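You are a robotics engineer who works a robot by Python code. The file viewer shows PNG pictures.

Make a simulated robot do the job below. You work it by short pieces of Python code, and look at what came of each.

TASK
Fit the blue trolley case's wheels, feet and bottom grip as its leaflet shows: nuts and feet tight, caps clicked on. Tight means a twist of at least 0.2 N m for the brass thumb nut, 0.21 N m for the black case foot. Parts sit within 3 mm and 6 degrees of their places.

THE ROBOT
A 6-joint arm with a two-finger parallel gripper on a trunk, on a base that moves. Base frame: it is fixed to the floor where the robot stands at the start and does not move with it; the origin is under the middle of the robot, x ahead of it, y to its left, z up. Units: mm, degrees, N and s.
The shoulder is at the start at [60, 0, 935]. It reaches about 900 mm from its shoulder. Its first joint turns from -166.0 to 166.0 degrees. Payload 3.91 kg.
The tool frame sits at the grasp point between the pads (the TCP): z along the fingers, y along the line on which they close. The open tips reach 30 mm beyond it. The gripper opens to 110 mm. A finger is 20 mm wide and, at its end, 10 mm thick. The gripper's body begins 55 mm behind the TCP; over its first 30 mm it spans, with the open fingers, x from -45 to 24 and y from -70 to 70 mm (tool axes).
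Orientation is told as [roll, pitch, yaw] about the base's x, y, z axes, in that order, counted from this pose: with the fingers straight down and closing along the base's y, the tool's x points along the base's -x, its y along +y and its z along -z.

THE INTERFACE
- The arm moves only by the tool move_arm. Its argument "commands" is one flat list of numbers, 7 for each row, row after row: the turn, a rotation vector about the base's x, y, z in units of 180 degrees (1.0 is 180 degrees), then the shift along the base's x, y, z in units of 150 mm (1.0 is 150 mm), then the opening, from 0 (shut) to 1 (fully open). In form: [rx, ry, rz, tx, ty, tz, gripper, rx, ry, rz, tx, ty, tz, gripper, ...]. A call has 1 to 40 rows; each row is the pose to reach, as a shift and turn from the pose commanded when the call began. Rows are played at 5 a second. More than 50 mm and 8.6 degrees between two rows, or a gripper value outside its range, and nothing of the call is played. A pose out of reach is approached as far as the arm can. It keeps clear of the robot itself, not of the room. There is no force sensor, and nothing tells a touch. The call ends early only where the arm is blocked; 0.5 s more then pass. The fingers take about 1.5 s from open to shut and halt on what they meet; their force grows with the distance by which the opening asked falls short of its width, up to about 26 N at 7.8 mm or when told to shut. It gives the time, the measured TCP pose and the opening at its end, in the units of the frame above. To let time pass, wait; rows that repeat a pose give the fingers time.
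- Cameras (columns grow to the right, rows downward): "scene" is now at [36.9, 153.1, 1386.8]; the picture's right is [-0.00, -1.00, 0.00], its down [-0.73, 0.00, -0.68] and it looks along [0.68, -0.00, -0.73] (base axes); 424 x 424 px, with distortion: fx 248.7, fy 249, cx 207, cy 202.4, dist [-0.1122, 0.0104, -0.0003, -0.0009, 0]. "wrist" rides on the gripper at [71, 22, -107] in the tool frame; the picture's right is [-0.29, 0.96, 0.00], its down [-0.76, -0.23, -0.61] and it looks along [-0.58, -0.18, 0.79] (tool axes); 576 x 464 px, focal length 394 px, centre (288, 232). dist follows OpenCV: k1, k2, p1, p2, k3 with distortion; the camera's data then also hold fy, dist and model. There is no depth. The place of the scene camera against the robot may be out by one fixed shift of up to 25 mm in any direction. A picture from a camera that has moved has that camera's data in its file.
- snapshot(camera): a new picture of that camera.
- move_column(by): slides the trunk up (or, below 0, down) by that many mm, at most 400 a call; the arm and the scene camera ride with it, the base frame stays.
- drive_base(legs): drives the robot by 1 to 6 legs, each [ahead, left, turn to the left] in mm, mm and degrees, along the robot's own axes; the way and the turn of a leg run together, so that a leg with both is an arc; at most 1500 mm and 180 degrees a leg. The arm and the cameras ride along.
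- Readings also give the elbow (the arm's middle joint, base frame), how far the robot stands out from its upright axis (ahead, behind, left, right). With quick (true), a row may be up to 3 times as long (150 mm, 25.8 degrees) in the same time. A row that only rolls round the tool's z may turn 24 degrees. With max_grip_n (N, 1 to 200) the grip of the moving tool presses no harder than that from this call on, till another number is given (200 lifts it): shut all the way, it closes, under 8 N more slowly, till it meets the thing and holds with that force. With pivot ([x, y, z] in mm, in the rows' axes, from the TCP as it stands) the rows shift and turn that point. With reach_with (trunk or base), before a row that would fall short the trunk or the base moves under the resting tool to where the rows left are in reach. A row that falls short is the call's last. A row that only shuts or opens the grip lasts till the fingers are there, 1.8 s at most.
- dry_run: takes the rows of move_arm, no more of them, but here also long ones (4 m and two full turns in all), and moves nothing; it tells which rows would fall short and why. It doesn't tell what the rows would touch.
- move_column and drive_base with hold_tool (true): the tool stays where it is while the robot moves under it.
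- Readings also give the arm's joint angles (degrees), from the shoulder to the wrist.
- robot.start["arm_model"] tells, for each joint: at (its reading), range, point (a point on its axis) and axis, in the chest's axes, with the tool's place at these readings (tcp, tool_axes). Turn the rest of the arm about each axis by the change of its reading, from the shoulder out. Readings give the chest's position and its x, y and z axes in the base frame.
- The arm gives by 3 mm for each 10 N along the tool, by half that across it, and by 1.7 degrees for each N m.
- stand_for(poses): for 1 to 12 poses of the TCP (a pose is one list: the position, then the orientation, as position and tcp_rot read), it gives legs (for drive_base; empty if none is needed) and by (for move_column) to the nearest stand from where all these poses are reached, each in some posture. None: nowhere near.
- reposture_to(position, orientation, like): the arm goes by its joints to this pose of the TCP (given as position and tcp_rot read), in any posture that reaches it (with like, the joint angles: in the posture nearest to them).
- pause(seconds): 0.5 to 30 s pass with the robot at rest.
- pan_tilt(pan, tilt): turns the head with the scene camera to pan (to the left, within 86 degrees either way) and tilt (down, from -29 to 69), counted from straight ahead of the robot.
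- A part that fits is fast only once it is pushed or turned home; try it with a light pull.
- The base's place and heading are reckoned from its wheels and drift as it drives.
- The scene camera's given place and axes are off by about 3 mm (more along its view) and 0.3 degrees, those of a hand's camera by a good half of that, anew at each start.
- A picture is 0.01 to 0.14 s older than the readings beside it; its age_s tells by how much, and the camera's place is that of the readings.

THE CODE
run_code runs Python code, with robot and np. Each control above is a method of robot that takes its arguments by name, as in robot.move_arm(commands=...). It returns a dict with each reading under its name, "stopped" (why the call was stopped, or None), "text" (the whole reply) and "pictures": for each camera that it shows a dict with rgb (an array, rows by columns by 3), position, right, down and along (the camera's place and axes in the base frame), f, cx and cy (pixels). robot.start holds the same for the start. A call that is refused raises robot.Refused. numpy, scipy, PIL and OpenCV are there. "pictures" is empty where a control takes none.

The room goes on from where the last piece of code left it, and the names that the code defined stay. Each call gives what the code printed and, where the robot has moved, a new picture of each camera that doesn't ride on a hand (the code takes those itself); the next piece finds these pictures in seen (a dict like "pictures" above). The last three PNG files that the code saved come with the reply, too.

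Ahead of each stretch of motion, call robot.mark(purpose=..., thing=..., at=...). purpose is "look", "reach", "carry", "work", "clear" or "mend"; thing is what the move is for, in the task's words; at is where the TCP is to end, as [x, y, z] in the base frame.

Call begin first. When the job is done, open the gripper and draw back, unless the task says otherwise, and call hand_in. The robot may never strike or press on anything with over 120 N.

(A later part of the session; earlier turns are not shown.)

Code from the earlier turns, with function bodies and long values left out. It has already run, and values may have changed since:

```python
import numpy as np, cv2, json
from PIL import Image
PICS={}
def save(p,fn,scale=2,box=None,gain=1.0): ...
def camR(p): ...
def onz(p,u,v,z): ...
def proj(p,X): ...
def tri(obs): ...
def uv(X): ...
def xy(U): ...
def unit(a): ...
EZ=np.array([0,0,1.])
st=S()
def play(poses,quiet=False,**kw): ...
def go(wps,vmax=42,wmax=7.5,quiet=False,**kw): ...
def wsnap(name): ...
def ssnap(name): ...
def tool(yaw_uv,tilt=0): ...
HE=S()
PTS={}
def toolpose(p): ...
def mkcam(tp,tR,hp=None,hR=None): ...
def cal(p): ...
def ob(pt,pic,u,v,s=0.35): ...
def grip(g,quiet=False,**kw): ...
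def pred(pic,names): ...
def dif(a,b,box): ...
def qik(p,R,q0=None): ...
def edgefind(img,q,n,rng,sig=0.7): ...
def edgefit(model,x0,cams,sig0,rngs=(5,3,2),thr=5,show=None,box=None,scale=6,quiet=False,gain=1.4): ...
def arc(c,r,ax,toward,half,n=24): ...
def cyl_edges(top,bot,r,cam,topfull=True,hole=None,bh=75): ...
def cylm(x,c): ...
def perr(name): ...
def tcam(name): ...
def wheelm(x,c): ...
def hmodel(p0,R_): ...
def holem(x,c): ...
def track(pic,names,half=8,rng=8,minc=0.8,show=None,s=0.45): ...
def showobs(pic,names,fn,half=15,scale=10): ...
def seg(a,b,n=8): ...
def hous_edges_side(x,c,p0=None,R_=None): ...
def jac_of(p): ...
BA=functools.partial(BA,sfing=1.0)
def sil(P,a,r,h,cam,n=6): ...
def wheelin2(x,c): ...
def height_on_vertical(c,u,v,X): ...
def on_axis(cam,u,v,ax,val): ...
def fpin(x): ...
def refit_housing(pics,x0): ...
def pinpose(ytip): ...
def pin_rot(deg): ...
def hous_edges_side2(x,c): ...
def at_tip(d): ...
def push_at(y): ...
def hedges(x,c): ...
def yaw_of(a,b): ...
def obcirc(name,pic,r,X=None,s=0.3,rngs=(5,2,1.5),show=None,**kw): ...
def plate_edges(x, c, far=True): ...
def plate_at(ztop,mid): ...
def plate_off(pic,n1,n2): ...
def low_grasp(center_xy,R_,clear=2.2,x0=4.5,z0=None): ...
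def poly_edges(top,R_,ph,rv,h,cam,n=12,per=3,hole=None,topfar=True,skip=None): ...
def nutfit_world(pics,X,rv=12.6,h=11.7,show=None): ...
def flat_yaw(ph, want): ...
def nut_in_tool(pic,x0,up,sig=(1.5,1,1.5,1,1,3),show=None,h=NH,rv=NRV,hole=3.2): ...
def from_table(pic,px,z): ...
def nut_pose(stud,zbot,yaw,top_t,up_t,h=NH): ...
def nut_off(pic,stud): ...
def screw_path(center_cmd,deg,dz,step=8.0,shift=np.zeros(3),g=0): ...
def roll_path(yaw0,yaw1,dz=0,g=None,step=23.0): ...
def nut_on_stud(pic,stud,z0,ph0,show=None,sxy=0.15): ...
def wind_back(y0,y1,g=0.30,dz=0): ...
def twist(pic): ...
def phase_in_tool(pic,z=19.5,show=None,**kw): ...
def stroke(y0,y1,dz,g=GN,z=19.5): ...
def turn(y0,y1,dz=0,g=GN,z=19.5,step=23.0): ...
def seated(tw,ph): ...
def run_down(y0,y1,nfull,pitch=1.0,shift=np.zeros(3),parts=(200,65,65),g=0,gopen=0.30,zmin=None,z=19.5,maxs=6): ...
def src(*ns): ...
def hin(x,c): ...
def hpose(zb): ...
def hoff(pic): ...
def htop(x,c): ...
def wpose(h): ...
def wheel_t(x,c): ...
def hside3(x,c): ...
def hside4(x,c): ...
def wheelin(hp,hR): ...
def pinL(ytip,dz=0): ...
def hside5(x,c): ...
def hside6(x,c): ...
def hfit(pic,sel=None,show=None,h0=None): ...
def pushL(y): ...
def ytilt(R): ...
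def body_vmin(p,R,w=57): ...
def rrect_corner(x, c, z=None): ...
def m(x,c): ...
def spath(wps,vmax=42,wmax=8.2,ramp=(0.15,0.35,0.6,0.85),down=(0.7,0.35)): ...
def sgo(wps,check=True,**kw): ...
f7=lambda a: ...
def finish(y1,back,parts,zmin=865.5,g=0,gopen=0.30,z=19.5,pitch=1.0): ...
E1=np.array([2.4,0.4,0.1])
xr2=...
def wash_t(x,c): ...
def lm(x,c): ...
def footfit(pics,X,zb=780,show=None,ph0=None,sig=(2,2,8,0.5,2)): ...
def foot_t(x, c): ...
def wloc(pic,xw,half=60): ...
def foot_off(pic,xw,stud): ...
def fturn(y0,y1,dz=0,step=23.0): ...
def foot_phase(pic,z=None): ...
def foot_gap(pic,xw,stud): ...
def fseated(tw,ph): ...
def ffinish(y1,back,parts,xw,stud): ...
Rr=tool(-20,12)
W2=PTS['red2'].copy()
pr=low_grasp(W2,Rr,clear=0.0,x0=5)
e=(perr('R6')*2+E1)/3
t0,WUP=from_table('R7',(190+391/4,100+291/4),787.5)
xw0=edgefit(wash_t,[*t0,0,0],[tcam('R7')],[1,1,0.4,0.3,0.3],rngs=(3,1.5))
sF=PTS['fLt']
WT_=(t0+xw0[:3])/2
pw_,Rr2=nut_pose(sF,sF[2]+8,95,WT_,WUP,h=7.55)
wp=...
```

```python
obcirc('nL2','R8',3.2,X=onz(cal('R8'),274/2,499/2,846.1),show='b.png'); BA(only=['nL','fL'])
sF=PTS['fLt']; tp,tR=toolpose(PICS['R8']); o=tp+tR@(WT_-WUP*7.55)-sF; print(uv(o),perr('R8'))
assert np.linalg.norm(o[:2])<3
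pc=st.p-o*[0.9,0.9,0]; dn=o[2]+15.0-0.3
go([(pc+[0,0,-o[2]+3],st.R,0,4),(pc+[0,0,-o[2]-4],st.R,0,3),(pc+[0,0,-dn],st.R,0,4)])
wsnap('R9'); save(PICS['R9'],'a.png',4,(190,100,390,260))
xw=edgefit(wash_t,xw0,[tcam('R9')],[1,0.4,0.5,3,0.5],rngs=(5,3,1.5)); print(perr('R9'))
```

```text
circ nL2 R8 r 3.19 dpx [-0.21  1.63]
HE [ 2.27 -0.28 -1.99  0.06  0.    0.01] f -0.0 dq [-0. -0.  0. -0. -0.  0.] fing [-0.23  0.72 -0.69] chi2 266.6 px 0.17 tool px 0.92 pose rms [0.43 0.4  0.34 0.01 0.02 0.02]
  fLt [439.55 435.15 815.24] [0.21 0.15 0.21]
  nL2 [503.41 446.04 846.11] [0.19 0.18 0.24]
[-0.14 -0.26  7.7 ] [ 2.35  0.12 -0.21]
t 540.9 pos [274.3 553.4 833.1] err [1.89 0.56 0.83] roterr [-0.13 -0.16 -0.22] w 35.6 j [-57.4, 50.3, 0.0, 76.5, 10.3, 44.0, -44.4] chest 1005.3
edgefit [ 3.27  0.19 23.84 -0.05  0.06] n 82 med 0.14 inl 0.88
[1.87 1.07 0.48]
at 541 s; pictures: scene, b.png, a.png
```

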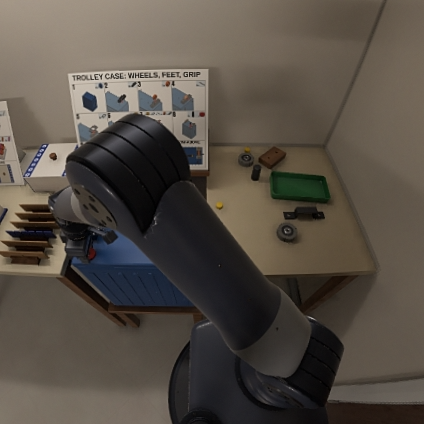

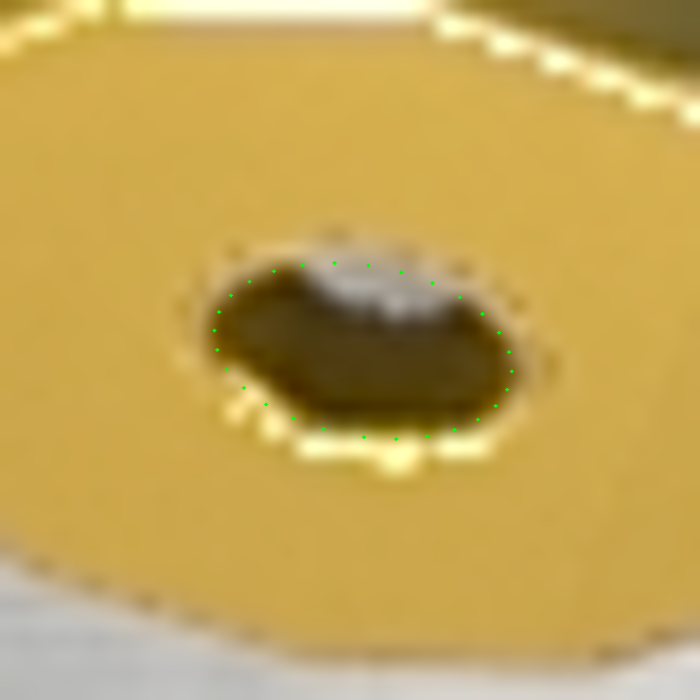

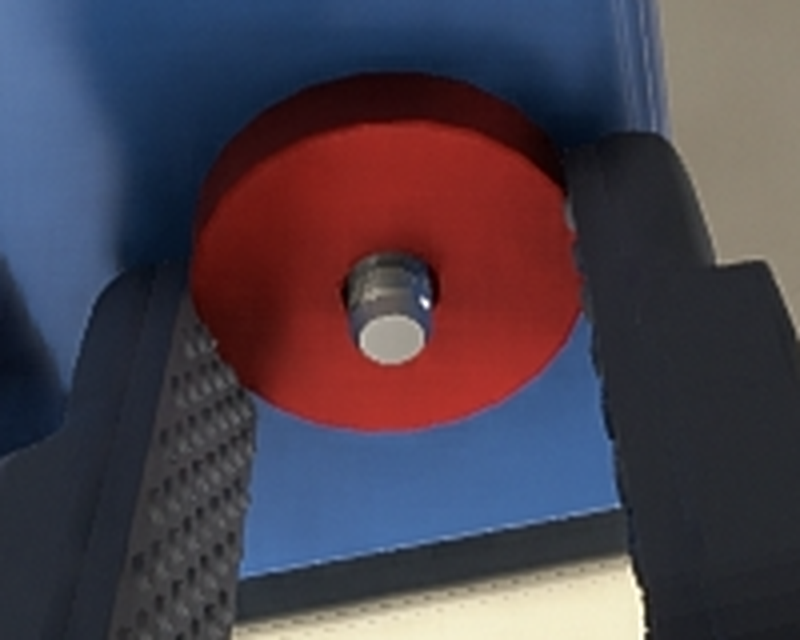

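```python
obcirc('fLt','R9',3.0,X=onz(cal('R9'),190+391/4,100+338/4,815.3))
robot.mark(purpose='clear',thing='red washer (left)',at=(st.p+[0,0,55]).tolist())
grip(0.41,quiet=True)
go([(st.p+[0,0,15],st.R,0.42,10),(st.p+xy([2,-8,58]),tool(93,7),0.43,22)],quiet=True)
wsnap('R10'); save(PICS['R10'],'c.png',1.5)
obcirc('fLt','R10',3.0); obcirc('nL2','R10',3.2); BA(only=['fL'])
F2_=xy([761,-73,810]); Y2=xy([908,-59,790]); L=[]
for n in PICS:
    if n[0]=='s' or 'tR' not in PICS[n]: continue
    c=cal(n)
    for m,X in(('foot2',F2_),('yel2',Y2),('grip',xy([597,-215,800]))):
        q=proj(c,X)[0]; d=np.linalg.norm(c['position']-X)
        if 0<q[0]<576 and 0<q[1]<340-q[0]*0.2 and (X-c['position'])@camR(c)[:,2]>0 and d<420: print(m,n,q.round(),round(d))
```

```text
circ fLt R9 r 3.03 dpx [0.29 0.47]
  circ fLt R10 r 3.04 dpx [ 0.05 -1.03]
  circ nL2 R10 r 3.33 dpx [ 0.03 -1.07]
HE [ 2.29 -0.28 -1.98  0.06 -0.    0.01] f -0.0 dq [-0. -0.  0. -0. -0.  0.] fing [-0.22  0.72 -0.67] chi2 270.8 px 0.17 tool px 0.91 pose rms [0.42 0.4  0.35 0.01 0.02 0.02]
  fLt [439.56 435.17 815.27] [0.17 0.14 0.2 ]
foot2 H1 [109. 252.] 341
foot2 H2 [ 77. 168.] 217
foot2 H3 [ 16. 240.] 176
foot2 H4 [192. 259.] 275
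grip W1 [291.  54.] 265
yel2 A1 [472. 137.] 322
yel2 A2 [441.  76.] 263
yel2 A3 [463. 105.] 224
yel2 A4 [439.  46.] 248
yel2 AB1 [505.   4.] 245
yel2 AB2 [556.  24.] 204
grip F1 [334. 223.] 232
at 543 s; pictures: scene, c.png
```

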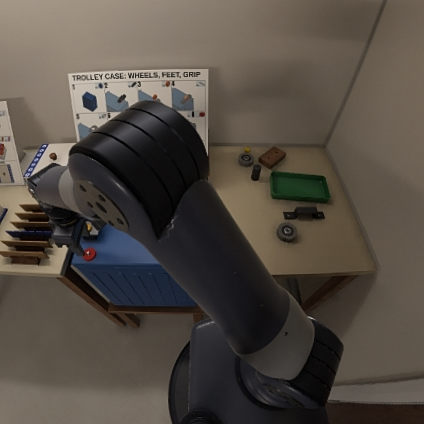

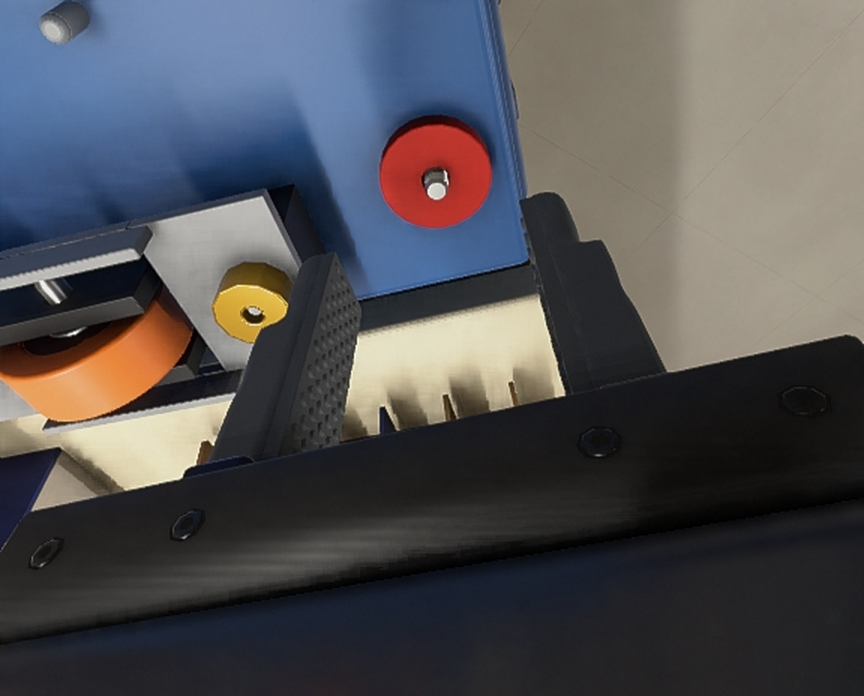

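```python
xwL=edgefit(lambda x,c:cyl_edges([x[0],x[1],x[3]],[x[0],x[1],x[3]-7.55],x[2],c),[*PTS['fLt'][:2],18.87,807.8],[cal('R10')],[2,2,0.05,0.3],rngs=(4,2,1.5)); print('washer - stud',uv(np.r_[xwL[:2],0]-np.r_[PTS['fLt'][:2],0]))
xf2=footfit(['H2'],xy([761,-73,840]),show='a.png',sig=(3,3,8,0.2,1)); print(uv(np.r_[xf2[:2],0]),flat_yaw(xf2[2],90))
```

```text
edgefit [274.01 554.4   18.87 807.79] n 72 med 0.11 inl 0.99
washer - stud [ 0.02 -0.18  0.  ]
edgefit [743.49 179.83  12.48  14.08 836.5 ] n 50 med 0.32 inl 0.92
[761.53 -72.02   0.  ] 98.47740449949924
at 543 s; pictures: a.png
```

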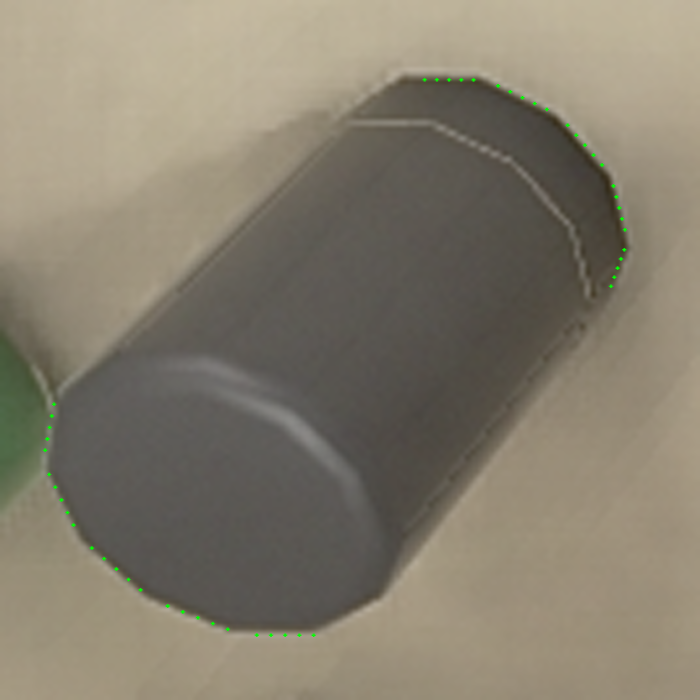

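```python
yf=flat_yaw(xf2[2],90); Rf=tool(yf); pf=np.r_[xf2[:2],829]
robot.mark(purpose='reach',thing='black foot (left)',at=pf.tolist())
wp=[(xy([480,330,922]),tool(94,4),0.43),(xy([610,90,925]),tool(96),0.42),(xy([740,-55,900]),tool(yf),0.42),(pf+[0,0,48]-E1,Rf,0.42,22)]
sgo(wp,ramp=(0.5,))
wsnap('F6'); save(PICS['F6'],'a.png',2)
xf2=footfit(['F6'],np.r_[xf2[:2],840],ph0=xf2[2],show='b.png'); print(uv(np.r_[xf2[:2],0]),flat_yaw(xf2[2],yf),perr('F6'))
```

```text
17 every row is in reach
t 547.4 pos [743.7 178.4 876.4] err [ 2.61 -1.03 -0.5 ] roterr [ 0.1  -0.4   0.02] w 46.2 j [3.0, 57.3, 0.0, 52.8, 0.0, 69.6, -101.8] chest 1003.5
edgefit [743.31 181.34  11.97  14.93 828.01] n 38 med 0.21 inl 0.97
[761.85 -70.54   0.  ] 97.97075362231786 [ 3.18 -0.79 -0.19]
at 547 s; pictures: scene, a.png, b.png
```

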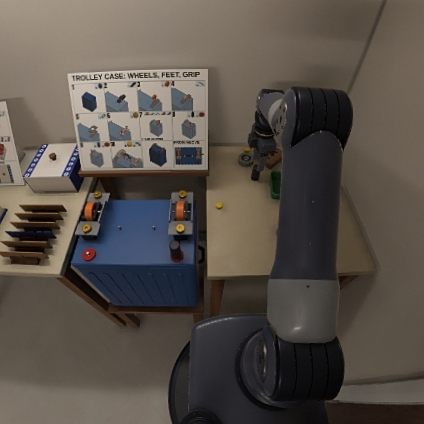

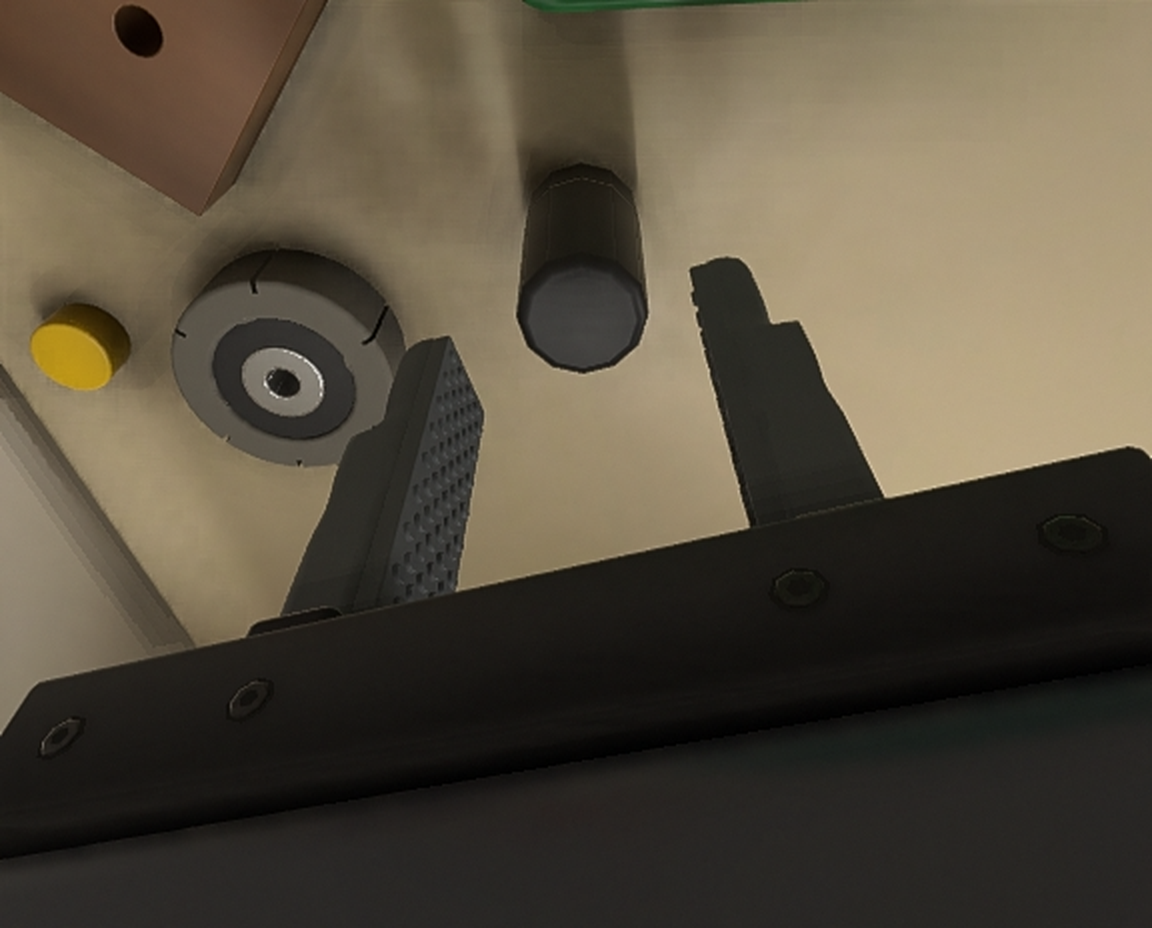

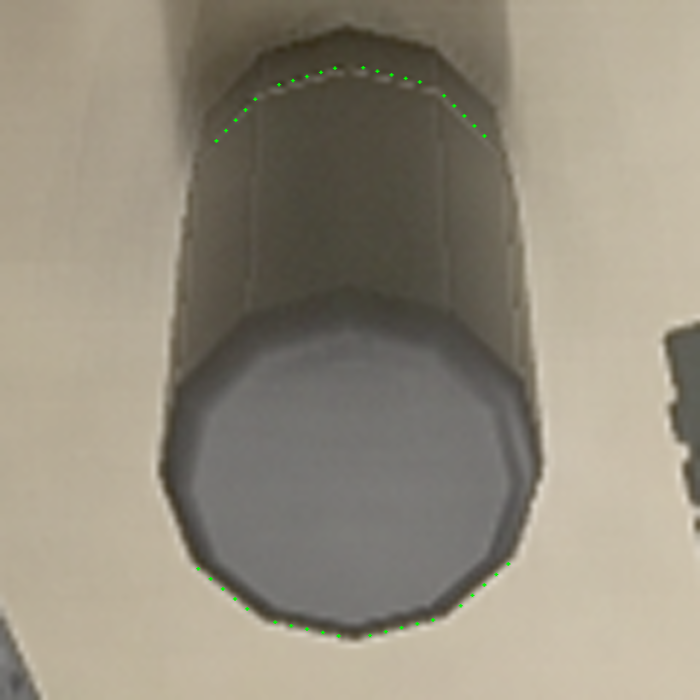

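```python
obcirc('pin1h','F6',4.6); ob('blk2','F6',200/2,215/2,0.5); BA(only=['pin1h'])
c=cal('F6'); X=onz(c,583/2,314/2,837.5); print(uv(X))
def footfit2(pic,X,ph0,show=None):
    c=cal(pic); t=np.radians(ph0+(np.arange(12)+.5)*30); d=unit((c['position']-X)[:2]); cs=np.cos(t)*d[0]+np.sin(t)*d[1]
    def m(x,c):
        t=np.radians(x[2]+np.arange(13)*30); V=np.array([x[0],x[1],0])+14.45*np.stack([np.cos(t),np.sin(t),0*t],1)
        return [seg(V[i]+[0,0,780],V[i+1]+[0,0,780],5) for i in range(12) if cs[i]>0.3]+[seg(V[i]+[0,0,x[3]],V[i+1]+[0,0,x[3]],5) for i in range(12) if cs[i]<0.1]
    return edgefit(m,[X[0],X[1],ph0,836.4],[c],[2,2,4,0.5],rngs=(2.5,1.5),thr=3,show=show,gain=1.8)
xf2=footfit2('F6',X,12.3,show='b.png'); print(uv(np.r_[xf2[:2],0]),flat_yaw(xf2[2],yf),perr('F6'))
xy2=edgefit(cylm,[*onz(c,72/2,352/2,792)[:2],10.7,792,780],[c],[3,3,0.7,1,0.2],rngs=(4,2,1.5),show='a.png'); print('cap',uv(np.r_[xy2[:2],xy2[3]]),'grey wheel',uv(onz(c,283/2,382/2,801.6)))
```

```text
circ pin1h F6 r 4.73 dpx [-0.64 -0.94]
HE [ 2.28 -0.28 -1.95  0.06 -0.    0.01] f -0.0 dq [-0. -0.  0.  0. -0.  0.] fing [-0.23  0.71 -0.67] chi2 274.2 px 0.17 tool px 0.91 pose rms [0.42 0.4  0.34 0.01 0.02 0.02]
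  pin1h [ 845.16 -134.1   803.27] [0.34 0.19 0.39]
[761.03 -74.93 837.5 ]
edgefit [743.93 177.92  12.4  835.22] n 50 med 0.26 inl 0.88
[761.33 -73.97   0.  ] 98.40140918889622 [ 3.03 -0.51  0.01]
edgefit [878.29 239.84  10.58 792.58 779.99] n 72 med 0.13 inl 1.0
cap [908.53 -59.17 792.58] grey wheel [847.55 -48.29 801.6 ]
at 547 s; pictures: b.png, a.png
```

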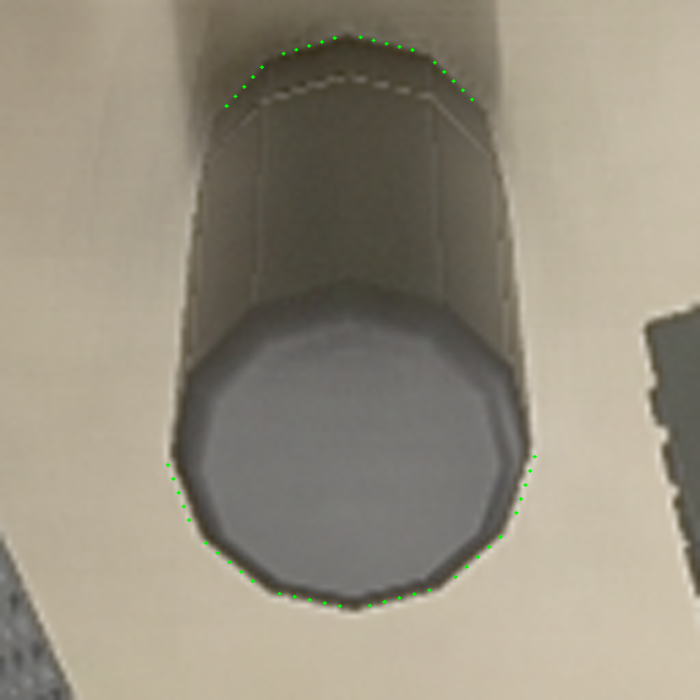

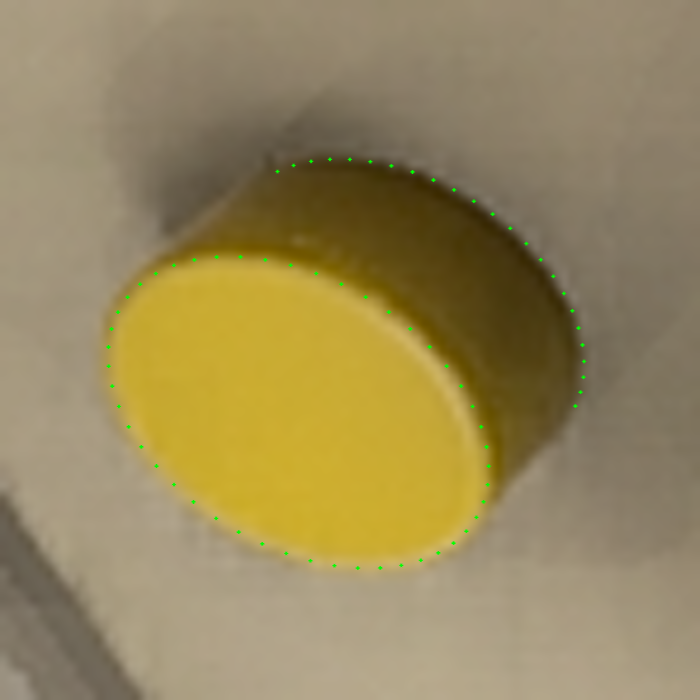

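```python
yf=flat_yaw(xf2[2],yf); Rf=tool(yf); pf=np.r_[xf2[:2],829]; e=np.array([2.7,-0.2,0.1])
go([(pf-e+[0,0,12],Rf,0.37,16),(pf-e,Rf,0.35,8)])
play([(st.p,st.R,0)]*3)
wsnap('F7')
xft0=edgefit(foot_t,[0,0.2,49,0,0,0],[tcam('F7')],[1,1,0.3,0.3,0.3,2],rngs=(4,2,1.5),thr=3,show='b.png',gain=1.8); print(perr('F7'),dif('F2','F7',(262,112,318,145)))
```

```text
t 549.0 pos [744.2 178.6 828.3] err [ 2.97  0.48 -0.6 ] roterr [ 0.01 -0.45 -0.2 ] w 38.5 j [3.0, 61.1, 0.0, 54.6, -0.1, 63.8, -101.4] chest 1003.5
t 550.0 pos [742.9 179.4 828.4] err [ 1.67  1.28 -0.5 ] roterr [-0.04 -0.36 -0.1 ] w 27.9 j [3.0, 61.1, 0.0, 54.6, -0.1, 63.9, -101.5] chest 1003.5
edgefit [ 0.23  0.29 49.23 -0.61 -0.03  0.16] n 48 med 0.27 inl 0.98
[ 1.83  0.66 -1.14] (array([-0.94, -1.13], dtype=float32), 0.904)
at 550 s; pictures: scene, b.png
```

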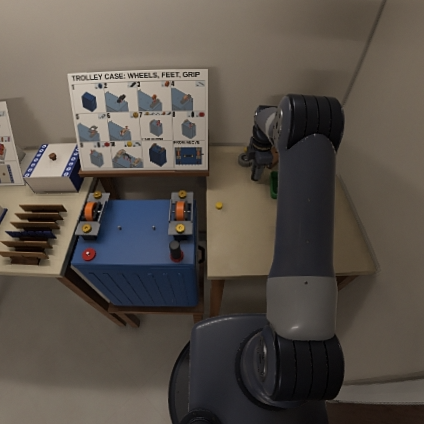

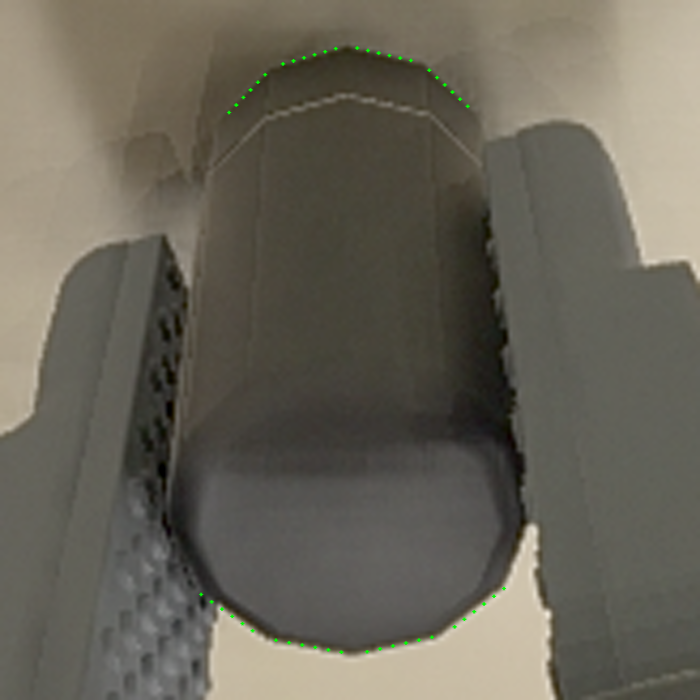

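```python
FT=np.array([0.5,0.3,48.3]); sF=PTS['fLt']; Y0=224; Rh_=tool(Y0); ph_=np.r_[sF[:2],sF[2]+8]-Rh_@FT; print(uv(ph_),qik(ph_,Rh_))
robot.mark(purpose='carry',thing='black foot (left)',at=(ph_+[0,0,-12]).tolist())
wp=[(st.p+[0,0,8],Rf,0,5),(st.p+xy([-6,5,50]),tool(yf+5),0,20),(xy([640,60,938]),tool(140),0),(xy([520,280,938]),tool(188),0),(xy([445,415,908]),tool(218),0),(ph_-E1+[0,0,10],Rh_,0,20),(ph_-E1,Rh_,0,8)]
sgo(wp,ramp=(0.5,))
wsnap('F8'); save(PICS['F8'],'a.png',2)
Image.fromarray(np.hstack([PICS[n]['rgb'][105:275,235:345] for n in('F7','F8')])).resize((880,680),Image.LANCZOS).save('b.png')
xft=edgefit(foot_t,xft0,[tcam('F8')],[1,0.4,0.3,3,0.5,2],rngs=(6,3,1.5),thr=3)
d=wloc('F8',xwL); tp,tR=toolpose(PICS['F8']); o=tp+tR@FT-d-sF; print(uv(d),'foot bottom - stud tip',uv(o),perr('F8'))
```

```text
[439.   435.03 871.57] (array([ -60.,   51.,   67.,    0.,   63., -164.]), np.float64(0.0), 552)
23 every row is in reach
t 555.6 pos [272.8 553.7 871.2] err [ 1.75 -0.15 -0.27] roterr [-0.04  0.13 -0.2 ] w 0.0 j [-60.2, 50.7, 0.0, 66.7, 0.1, 62.6, -163.9] chest 1004.9
edgefit [-3.28 -0.42 49.2  -4.32 -0.02  0.89] n 25 med 0.33 inl 0.72
edgefit [ 0.4   0.57 -0.03] n 54 med 0.11 inl 1.0
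[ 0.56  0.41 -0.03] foot bottom - stud tip [-1.21  0.25  7.37] [ 1.65  0.84 -0.57]
at 556 s; pictures: scene, a.png, b.png
```

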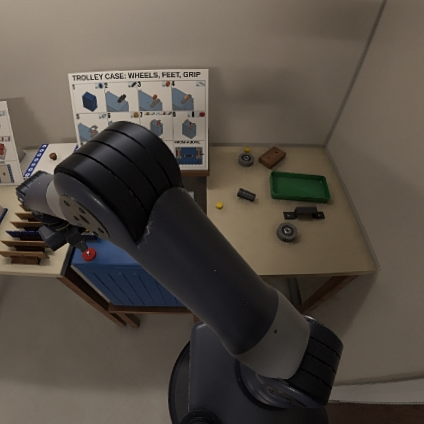

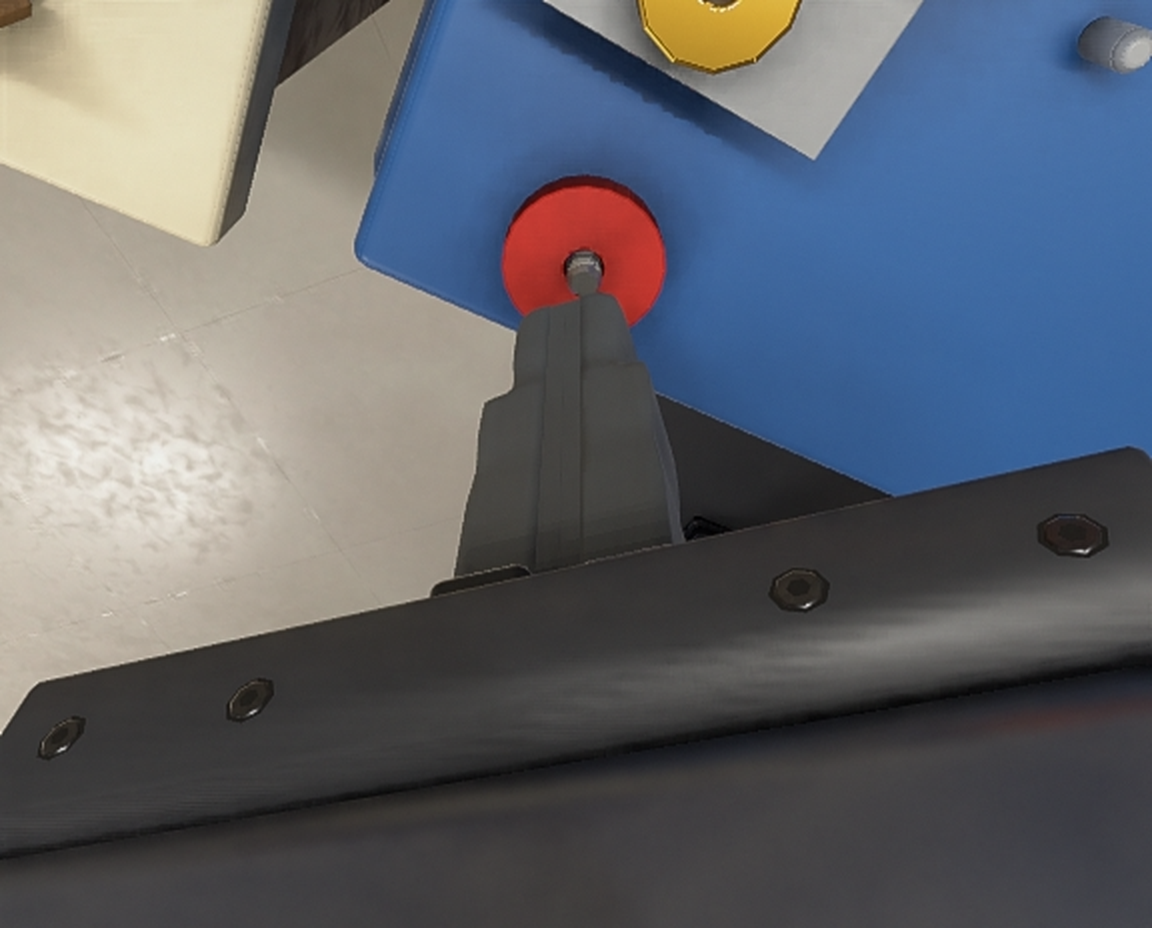

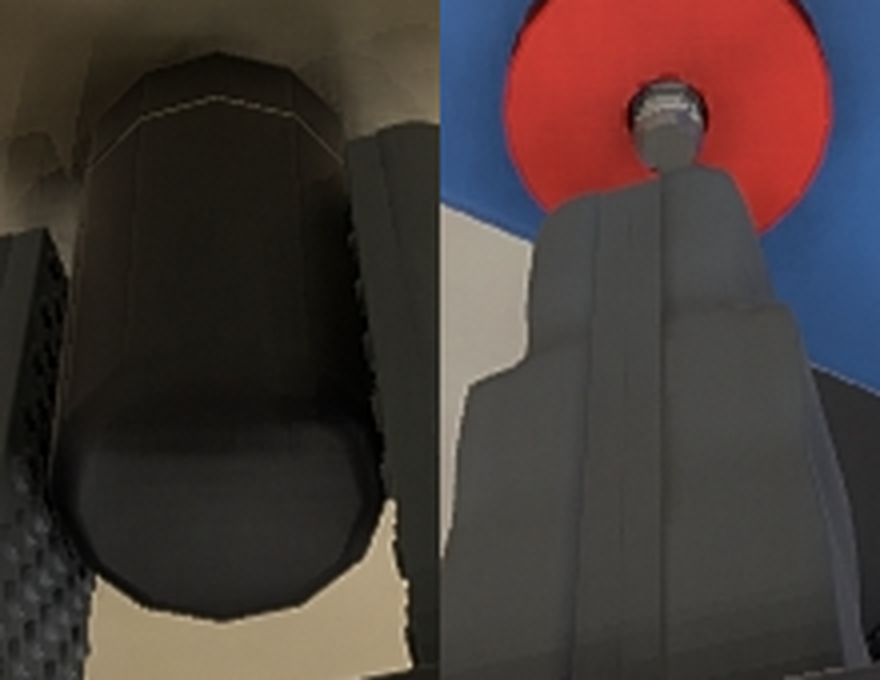

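```python
ssnap('s9')
Image.fromarray(np.hstack([PICS[n]['rgb'][140:250,200:335] for n in('s8','s9')])).resize((1890,770),Image.LANCZOS).save('a.png')
save(PICS['s9'],'b.png',20,(228,180,266,210),2.0)
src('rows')
```

```text
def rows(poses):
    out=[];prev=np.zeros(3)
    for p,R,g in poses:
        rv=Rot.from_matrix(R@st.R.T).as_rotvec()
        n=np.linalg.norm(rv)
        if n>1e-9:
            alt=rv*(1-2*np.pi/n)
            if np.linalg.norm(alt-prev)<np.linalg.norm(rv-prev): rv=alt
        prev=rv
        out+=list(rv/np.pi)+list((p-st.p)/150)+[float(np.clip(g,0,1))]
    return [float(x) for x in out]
at 556 s; pictures: a.png, b.png
```

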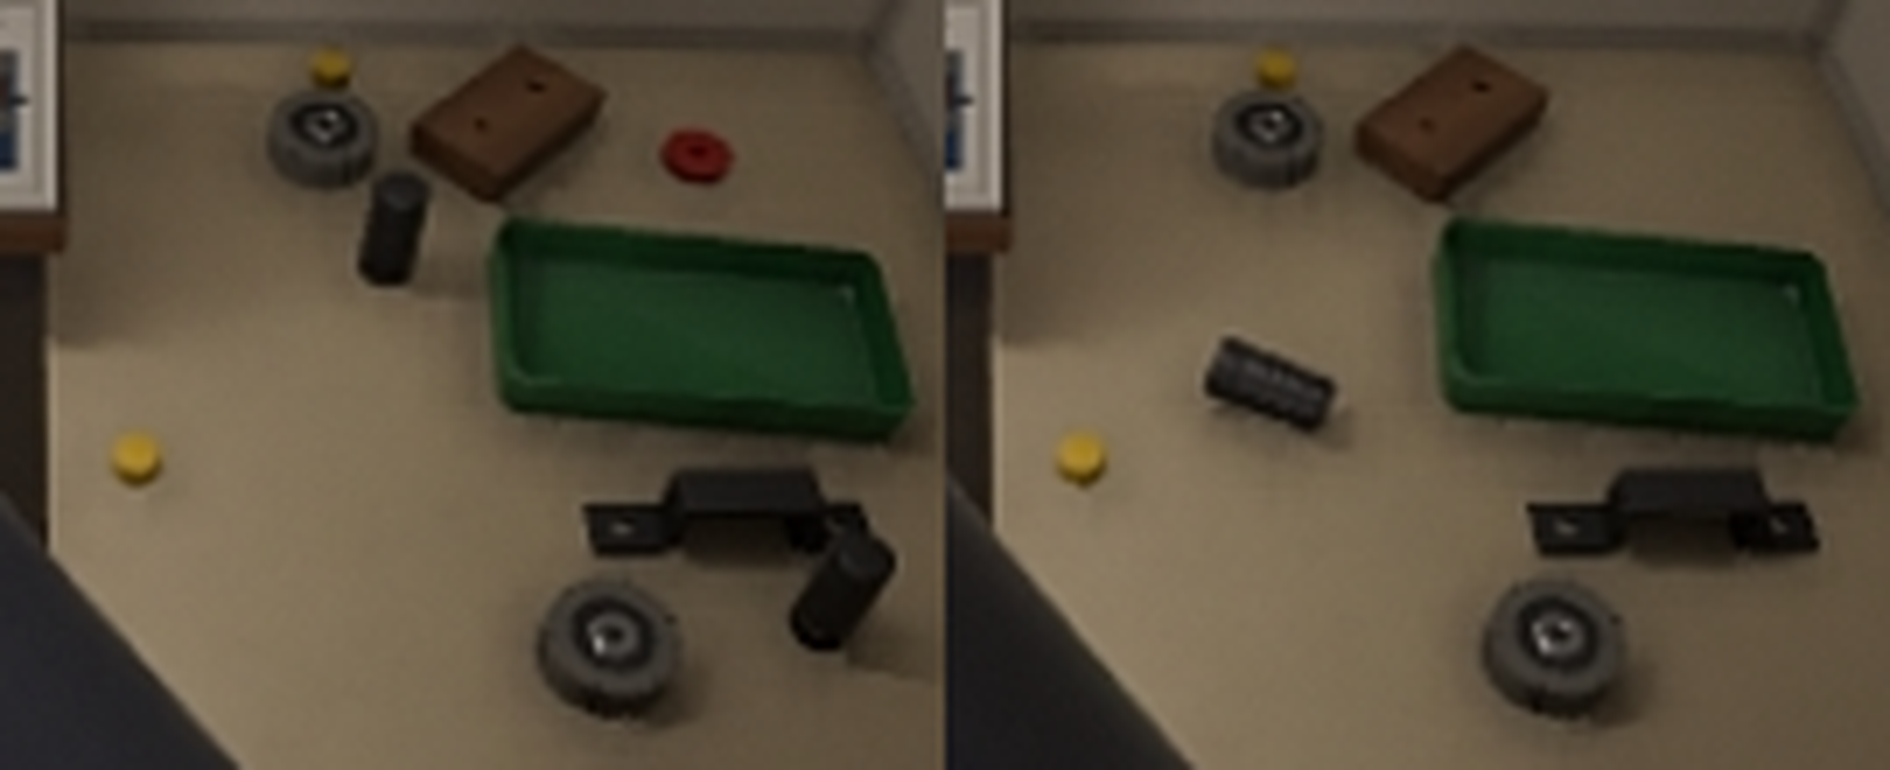

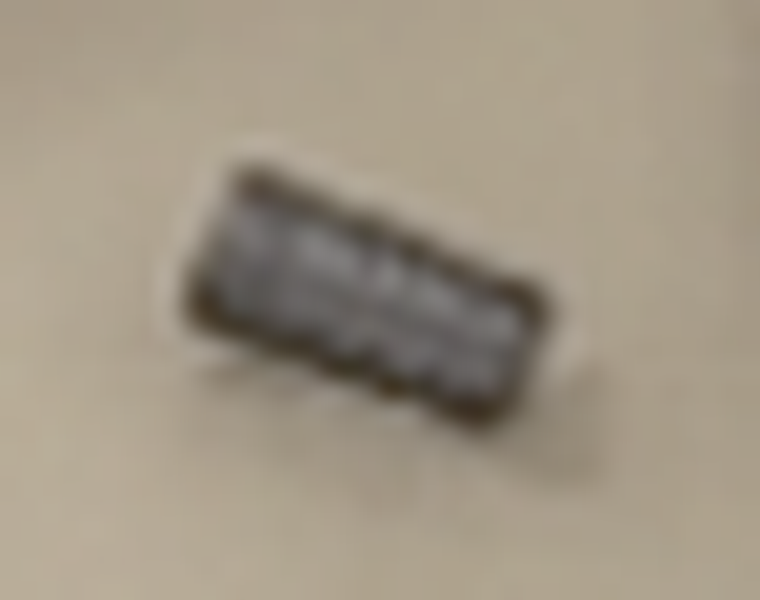

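```python
c=cal('s9'); d0=uv(PTS['yel1'])-uv(onz(c,200+(1082-945)/7,140+453/7,792.5)); print(d0)
eL=uv(onz(c,228+212/20,180+245/20,794))+d0; eR=uv(onz(c,228+520/20,180+360/20,794))+d0; print(eL,eR,np.linalg.norm(eL-eR),np.degrees(np.arctan2(*(eL-eR)[1::-1])))
mid=(eL+eR)/2
pl=xy([mid[0]-18,mid[1]-8,895]); cc=mkcam(pl,tool(15)); print(proj(cc,[xy(eL),xy(eR),xy([657,-125,810]),xy([597,-165,784]),PTS['yel1']]).round())
robot.mark(purpose='mend',thing='black foot (left)',at=xy([eR[0],eR[1],806]).tolist())
wp=[(st.p+xy([8,-15,45]),tool(212),0.1,28),(xy([520,270,930]),tool(150),0.3),(xy([600,90,925]),tool(75),0.42),(pl-E1,tool(15),0.45)]
sgo(wp,ramp=(0.5,))
wsnap('F9'); save(PICS['F9'],'a.png',2)
```

```text
[-0.04 -1.92 -0.11]
[681.3   -4.84 793.89] [656.33 -54.32 793.89] 55.432233035209734 63.22265098076802
[[347. 158.]
 [259. 119.]
 [123. 136.]
 [ 23.  -0.]
 [484.  59.]]
28 every row is in reach
t 562.3 pos [628.1 175.  895.3] err [ 2.91 -0.95  0.4 ] roterr [-0.11 -0.19 -0.1 ] w 48.8 j [-0.6, 40.3, 0.0, 81.1, -0.3, 58.4, -14.4] chest 1003.5
at 562 s; pictures: scene, a.png
```

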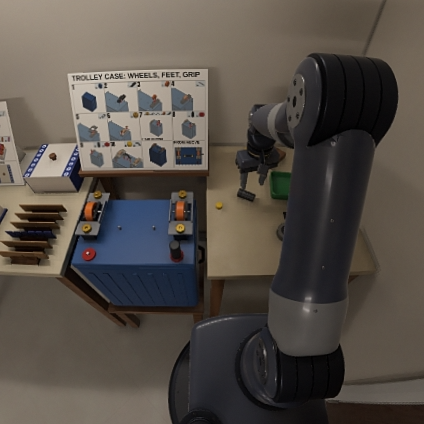

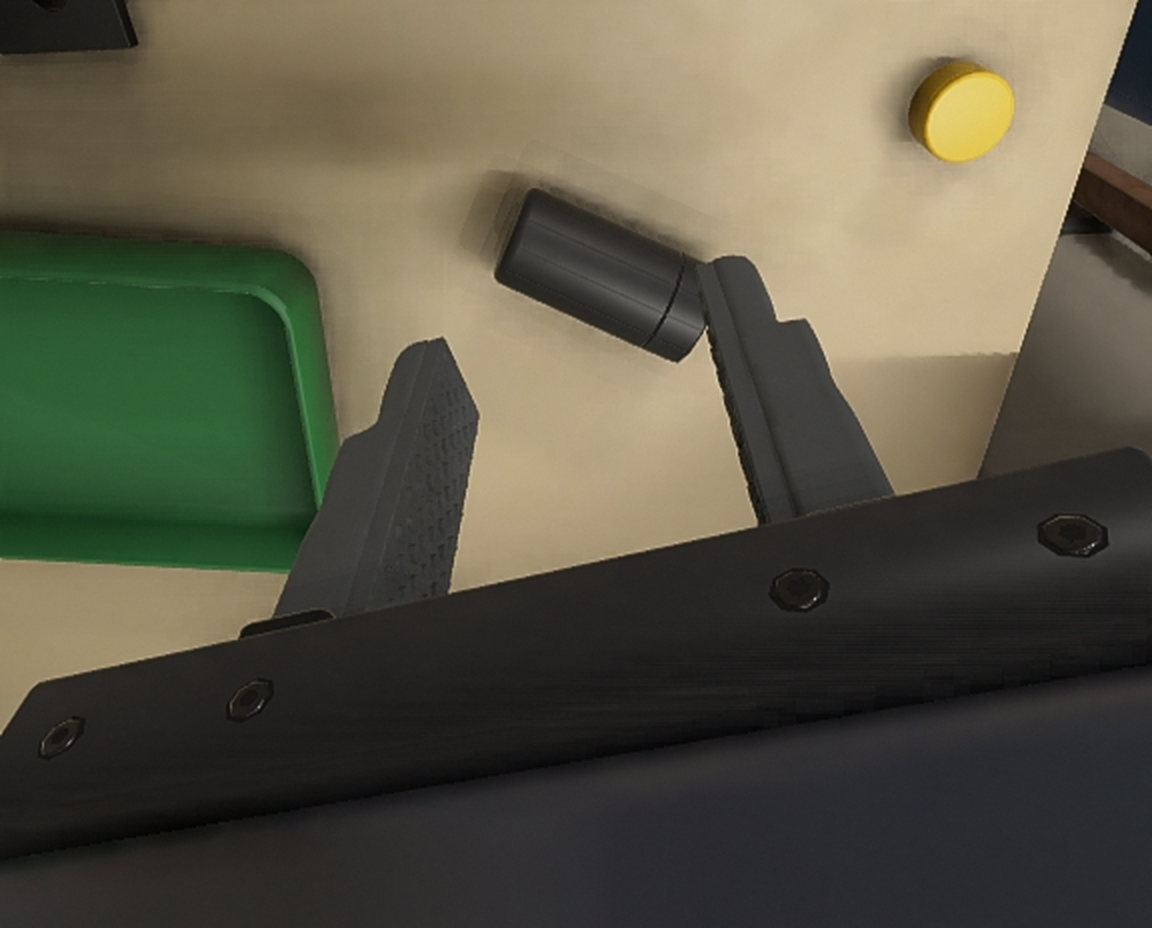

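```python
obcirc('yel1','F9',10.3,X=onz(cal('F9'),965/2,115/2,792.5)); BA(only=['yel1'])
def lying(x,c):
    # x: open end centre x,y ; direction (uv deg, closed->open); length to the chamfer's start
    a=xy([np.cos(np.radians(x[2])),np.sin(np.radians(x[2])),0]); b=np.cross(EZ,a); O=np.array([x[0],x[1],794.0])
    t=np.radians(15+np.arange(12)*30); V=14.5*(np.outer(np.cos(t),b)+np.outer(np.sin(t),EZ))
    q=proj(c,O-a*30+V); ax=unit(np.diff(proj(c,[O-a*40,O-a*20]),axis=0)[0]); s_=q@[ax[1],-ax[0]]
    L=[seg(O+V[i]-a*54,O+V[i]-a*12,14) for i in(np.argmin(s_),np.argmax(s_))]
    return L+[seg(O+V[i],O+V[i+1],4) for i in LY]+[seg(O+V[i]-a*x[3],O+V[i+1]-a*x[3],4) for i in(0,1,2,3)]
c=cal('F9'); LY=(2,3,4)
print(uv(onz(c,680/2,361/2,801)),uv(onz(c,515/2,232/2,805)))
xl_=edgefit(lying,[*xy([682,-4,0])[:2],63,57],[c],[3,3,3,2],rngs=(7,4,2,1.5),thr=3,show='a.png',gain=1.6); print(uv(np.r_[xl_[:2],0]))
print('tray',[uv(onz(c,u/2,v/2,809.6)).round(1).tolist() for u,v in((0,277),(150,287),(240,292),(283,312),(295,360),(315,500))])
print('grip corner',uv(onz(c,130/2,46/2,784.6)))
```

```text
circ yel1 F9 r 10.59 dpx [2.44 1.89]
HE [ 2.28 -0.28 -1.96  0.06 -0.    0.01] f -0.0 dq [-0. -0.  0.  0. -0.  0.] fing [-0.23  0.72 -0.67] chi2 274.4 px 0.17 tool px 0.92 pose rms [0.42 0.4  0.34 0.01 0.02 0.02]
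  yel1 [629.54  61.13 792.23] [0.3  0.24 0.54]
[692.38  -9.88 801.  ] [650.23 -54.87 805.  ]
edgefit [646.58 216.46  62.08  58.81] n 56 med 0.22 inl 0.84
[681.82  -5.84   0.  ]
tray [[656.2, -191.3, 809.6], [660.3, -152.7, 809.6], [662.5, -129.1, 809.6], [668.7, -119.2, 809.6], [683.6, -119.7, 809.6], [735.2, -126.3, 809.6]]
grip corner [ 607.24 -149.12  784.6 ]
at 562 s; pictures: a.png
```

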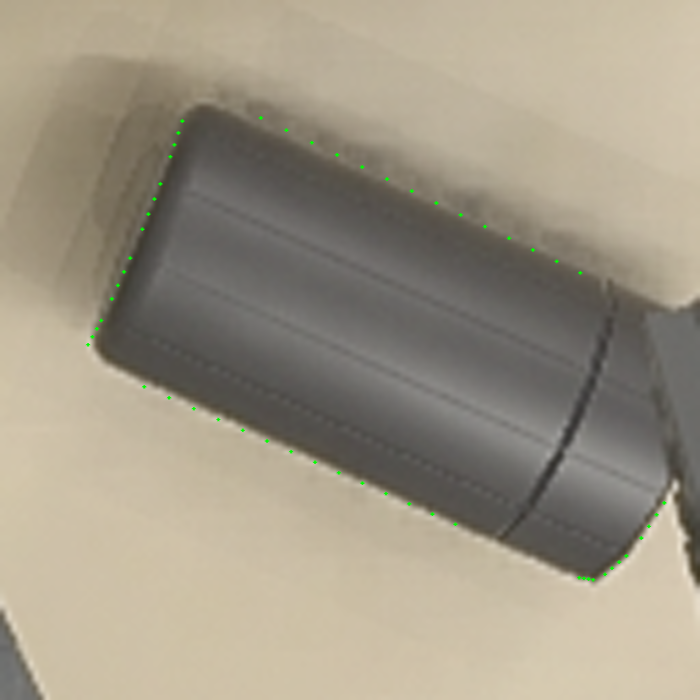

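```python
OPEN=np.r_[xl_[:2],794.0]; adir=xl_[2]; av=xy([np.cos(np.radians(adir)),np.sin(np.radians(adir)),0])
Rk=tool(adir-180,-45)
def foot_pick(OPEN,av,Rk,s=38,low=783.5):
    # pads' contact centre s mm from the open end
    zc=min((Rk@np.array([xx,0,30]))[2] for xx in(10,-10)); p=np.zeros(3); p[2]=low-zc
    corner=Rk@np.array([-10,0,30]); p[:2]=(OPEN-av*s-corner)[:2]; return p
pk=foot_pick(OPEN,av,Rk); print(uv(pk),qik(pk,Rk))
FB=Rk.T@(OPEN-pk); FU=Rk.T@(-av); print('bottom in tool',FB,'up',FU)
print('body',[uv(pk+Rk@[-45,y,z]).round().tolist() for y in(-57,57) for z in(-55,-85)])
sF=PTS['fLt']
for yw in(135,110,85,60,35,20,0,-20,-45,-70):
    p_,R_=nut_pose(sF,812.5,yw,FB,FU,h=0); print(yw,qik(p_,R_),'tcp',uv(p_).round(),'cam',uv(p_+R_@HE.p).round())
print('rack',tri([(cal('WB3'),196/2,240/2),(cal('WB4'),138/2,178/2),(cal('WB5'),218/2,163/2),(cal('AB4'),169/2,55/2),(cal('AB7'),97/2,83/2)]))
X=tri([(cal('WB3'),196/2,240/2),(cal('WB4'),138/2,178/2),(cal('WB5'),218/2,163/2),(cal('AB4'),169/2,55/2),(cal('AB7'),97/2,83/2)])[0]; print(uv(X))
X=tri([(cal('WB3'),272/2,296/2),(cal('WB4'),228/2,247/2),(cal('WB5'),286/2,222/2),(cal('AB4'),247/2,130/2),(cal('AB7'),194/2,166/2)]); print(uv(X[0]),X[1])
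```

```text
[657.41 -51.92 811.78] (array([  18.,   53.,   91., -115.,  -50., -131.]), np.float64(0.0), 449)
bottom in tool [24.29 -0.   49.45] up [-0.71 -0.   -0.71]
body [[574.0, -88.0, 819.0], [564.0, -106.0, 840.0], [675.0, -141.0, 819.0], [665.0, -160.0, 840.0]]
135 (array([ -43.,   55.,   73.,   51.,   66., -120.]), np.float64(0.0), 529) tcp [452. 423. 865.] cam [528. 316. 890.]
110 (array([ -44.,   48.,   88.,   66.,   45., -116.]), np.float64(0.0), 460) tcp [446. 418. 865.] cam [469. 290. 890.]
85 (array([ -50.,   42.,  100.,   94.,   24., -120.]), np.float64(0.0), 406) tcp [438. 417. 865.] cam [405. 291. 890.]
60 (array([-60.,  41., 104.,   0.,  -9.,   0.]), np.float64(0.0), 384) tcp [431. 420. 865.] cam [347. 319. 890.]
35 (array([-70.,  42., 100.,  87., -24., -60.]), np.float64(0.0), 406) tcp [425. 425. 865.] cam [307. 369. 890.]
20 (array([-74.,  45.,  94., 105., -36., -64.]), np.float64(0.0), 435) tcp [423. 429. 865.] cam [294. 405. 890.]
0 (array([-77.,  50.,  83., -59.,  53., 117.]), np.float64(0.0), 487) tcp [422. 435. 865.] cam [293. 457. 890.]
-20 (array([-77.,  57.,  69., -48.,  70., 121.]), np.float64(0.0), 543) tcp [423. 441. 865.] cam [309. 506. 890.]
-45 (array([-75.,  66.,  50., -38.,  91., 128.]), np.float64(0.0), 610) tcp [427. 448. 865.] cam [351. 554. 890.]
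-70 (array([-71.,  76.,  28., -29., 111., 139.]), np.float64(0.0), 664) tcp [433. 452. 865.] cam [410. 580. 890.]
rack (array([220.84, 671.68, 826.42]), [0.07, 0.33, 0.5, 0.46, 0.21])
[427.49 563.19 826.42]
[431.77 563.66 788.12] [0.26, 0.06, 0.33, 0.2, 0.16]
at 562 s; pictures: none, as the robot has not moved
```

```python
wp=[(xy([648,-60,895]),tool(-55,-15),0.42),(pk-Rk[:,2]*45-E1+[0,0,12],tool(adir-180+8,-40),0.42),(pk-Rk[:,2]*45-E1,Rk,0.42,12)]
sgo(wp,ramp=(0.5,))
wsnap('F10'); save(PICS['F10'],'a.png',2)
LY=(1,2,3)
def lying2(x,c):
    a=xy([np.cos(np.radians(x[2])),np.sin(np.radians(x[2])),0]); b=np.cross(EZ,a); O=np.array([x[0],x[1],794.0])
    t=np.radians(15+np.arange(13)*30); V=14.5*(np.outer(np.cos(t),b)+np.outer(np.sin(t),EZ))
    q=proj(c,O-a*30+V); ax=unit(np.diff(proj(c,[O-a*40,O-a*20]),axis=0)[0]); s_=q@[ax[1],-ax[0]]
    return [seg(O+V[i]-a*54,O+V[i]-a*3,16) for i in(np.argmin(s_),np.argmax(s_))]+[seg(O+V[i],O+V[i+1],5) for i in LY]
x2=edgefit(lying2,xl_[:3],[cal('F10')],[2,2,2],rngs=(5,3,1.5),thr=3,show='b.png',gain=1.6); print(uv(np.r_[x2[:2],0]),perr('F10'))
```

```text
19 every row is in reach
t 566.6 pos [634.5 133.7 843.3] err [ 3.34  0.59 -0.2 ] roterr [0.14 0.26 0.1 ] w 45.8 j [22.2, 48.6, 0.0, 92.0, 60.5, 54.1, 51.7] chest 1003.5
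edgefit [645.83 216.51  62.61] n 47 med 0.26 inl 0.85
[681.14  -5.54   0.  ] [ 2.34  0.74 -0.92]
at 567 s; pictures: scene, a.png, b.png
```

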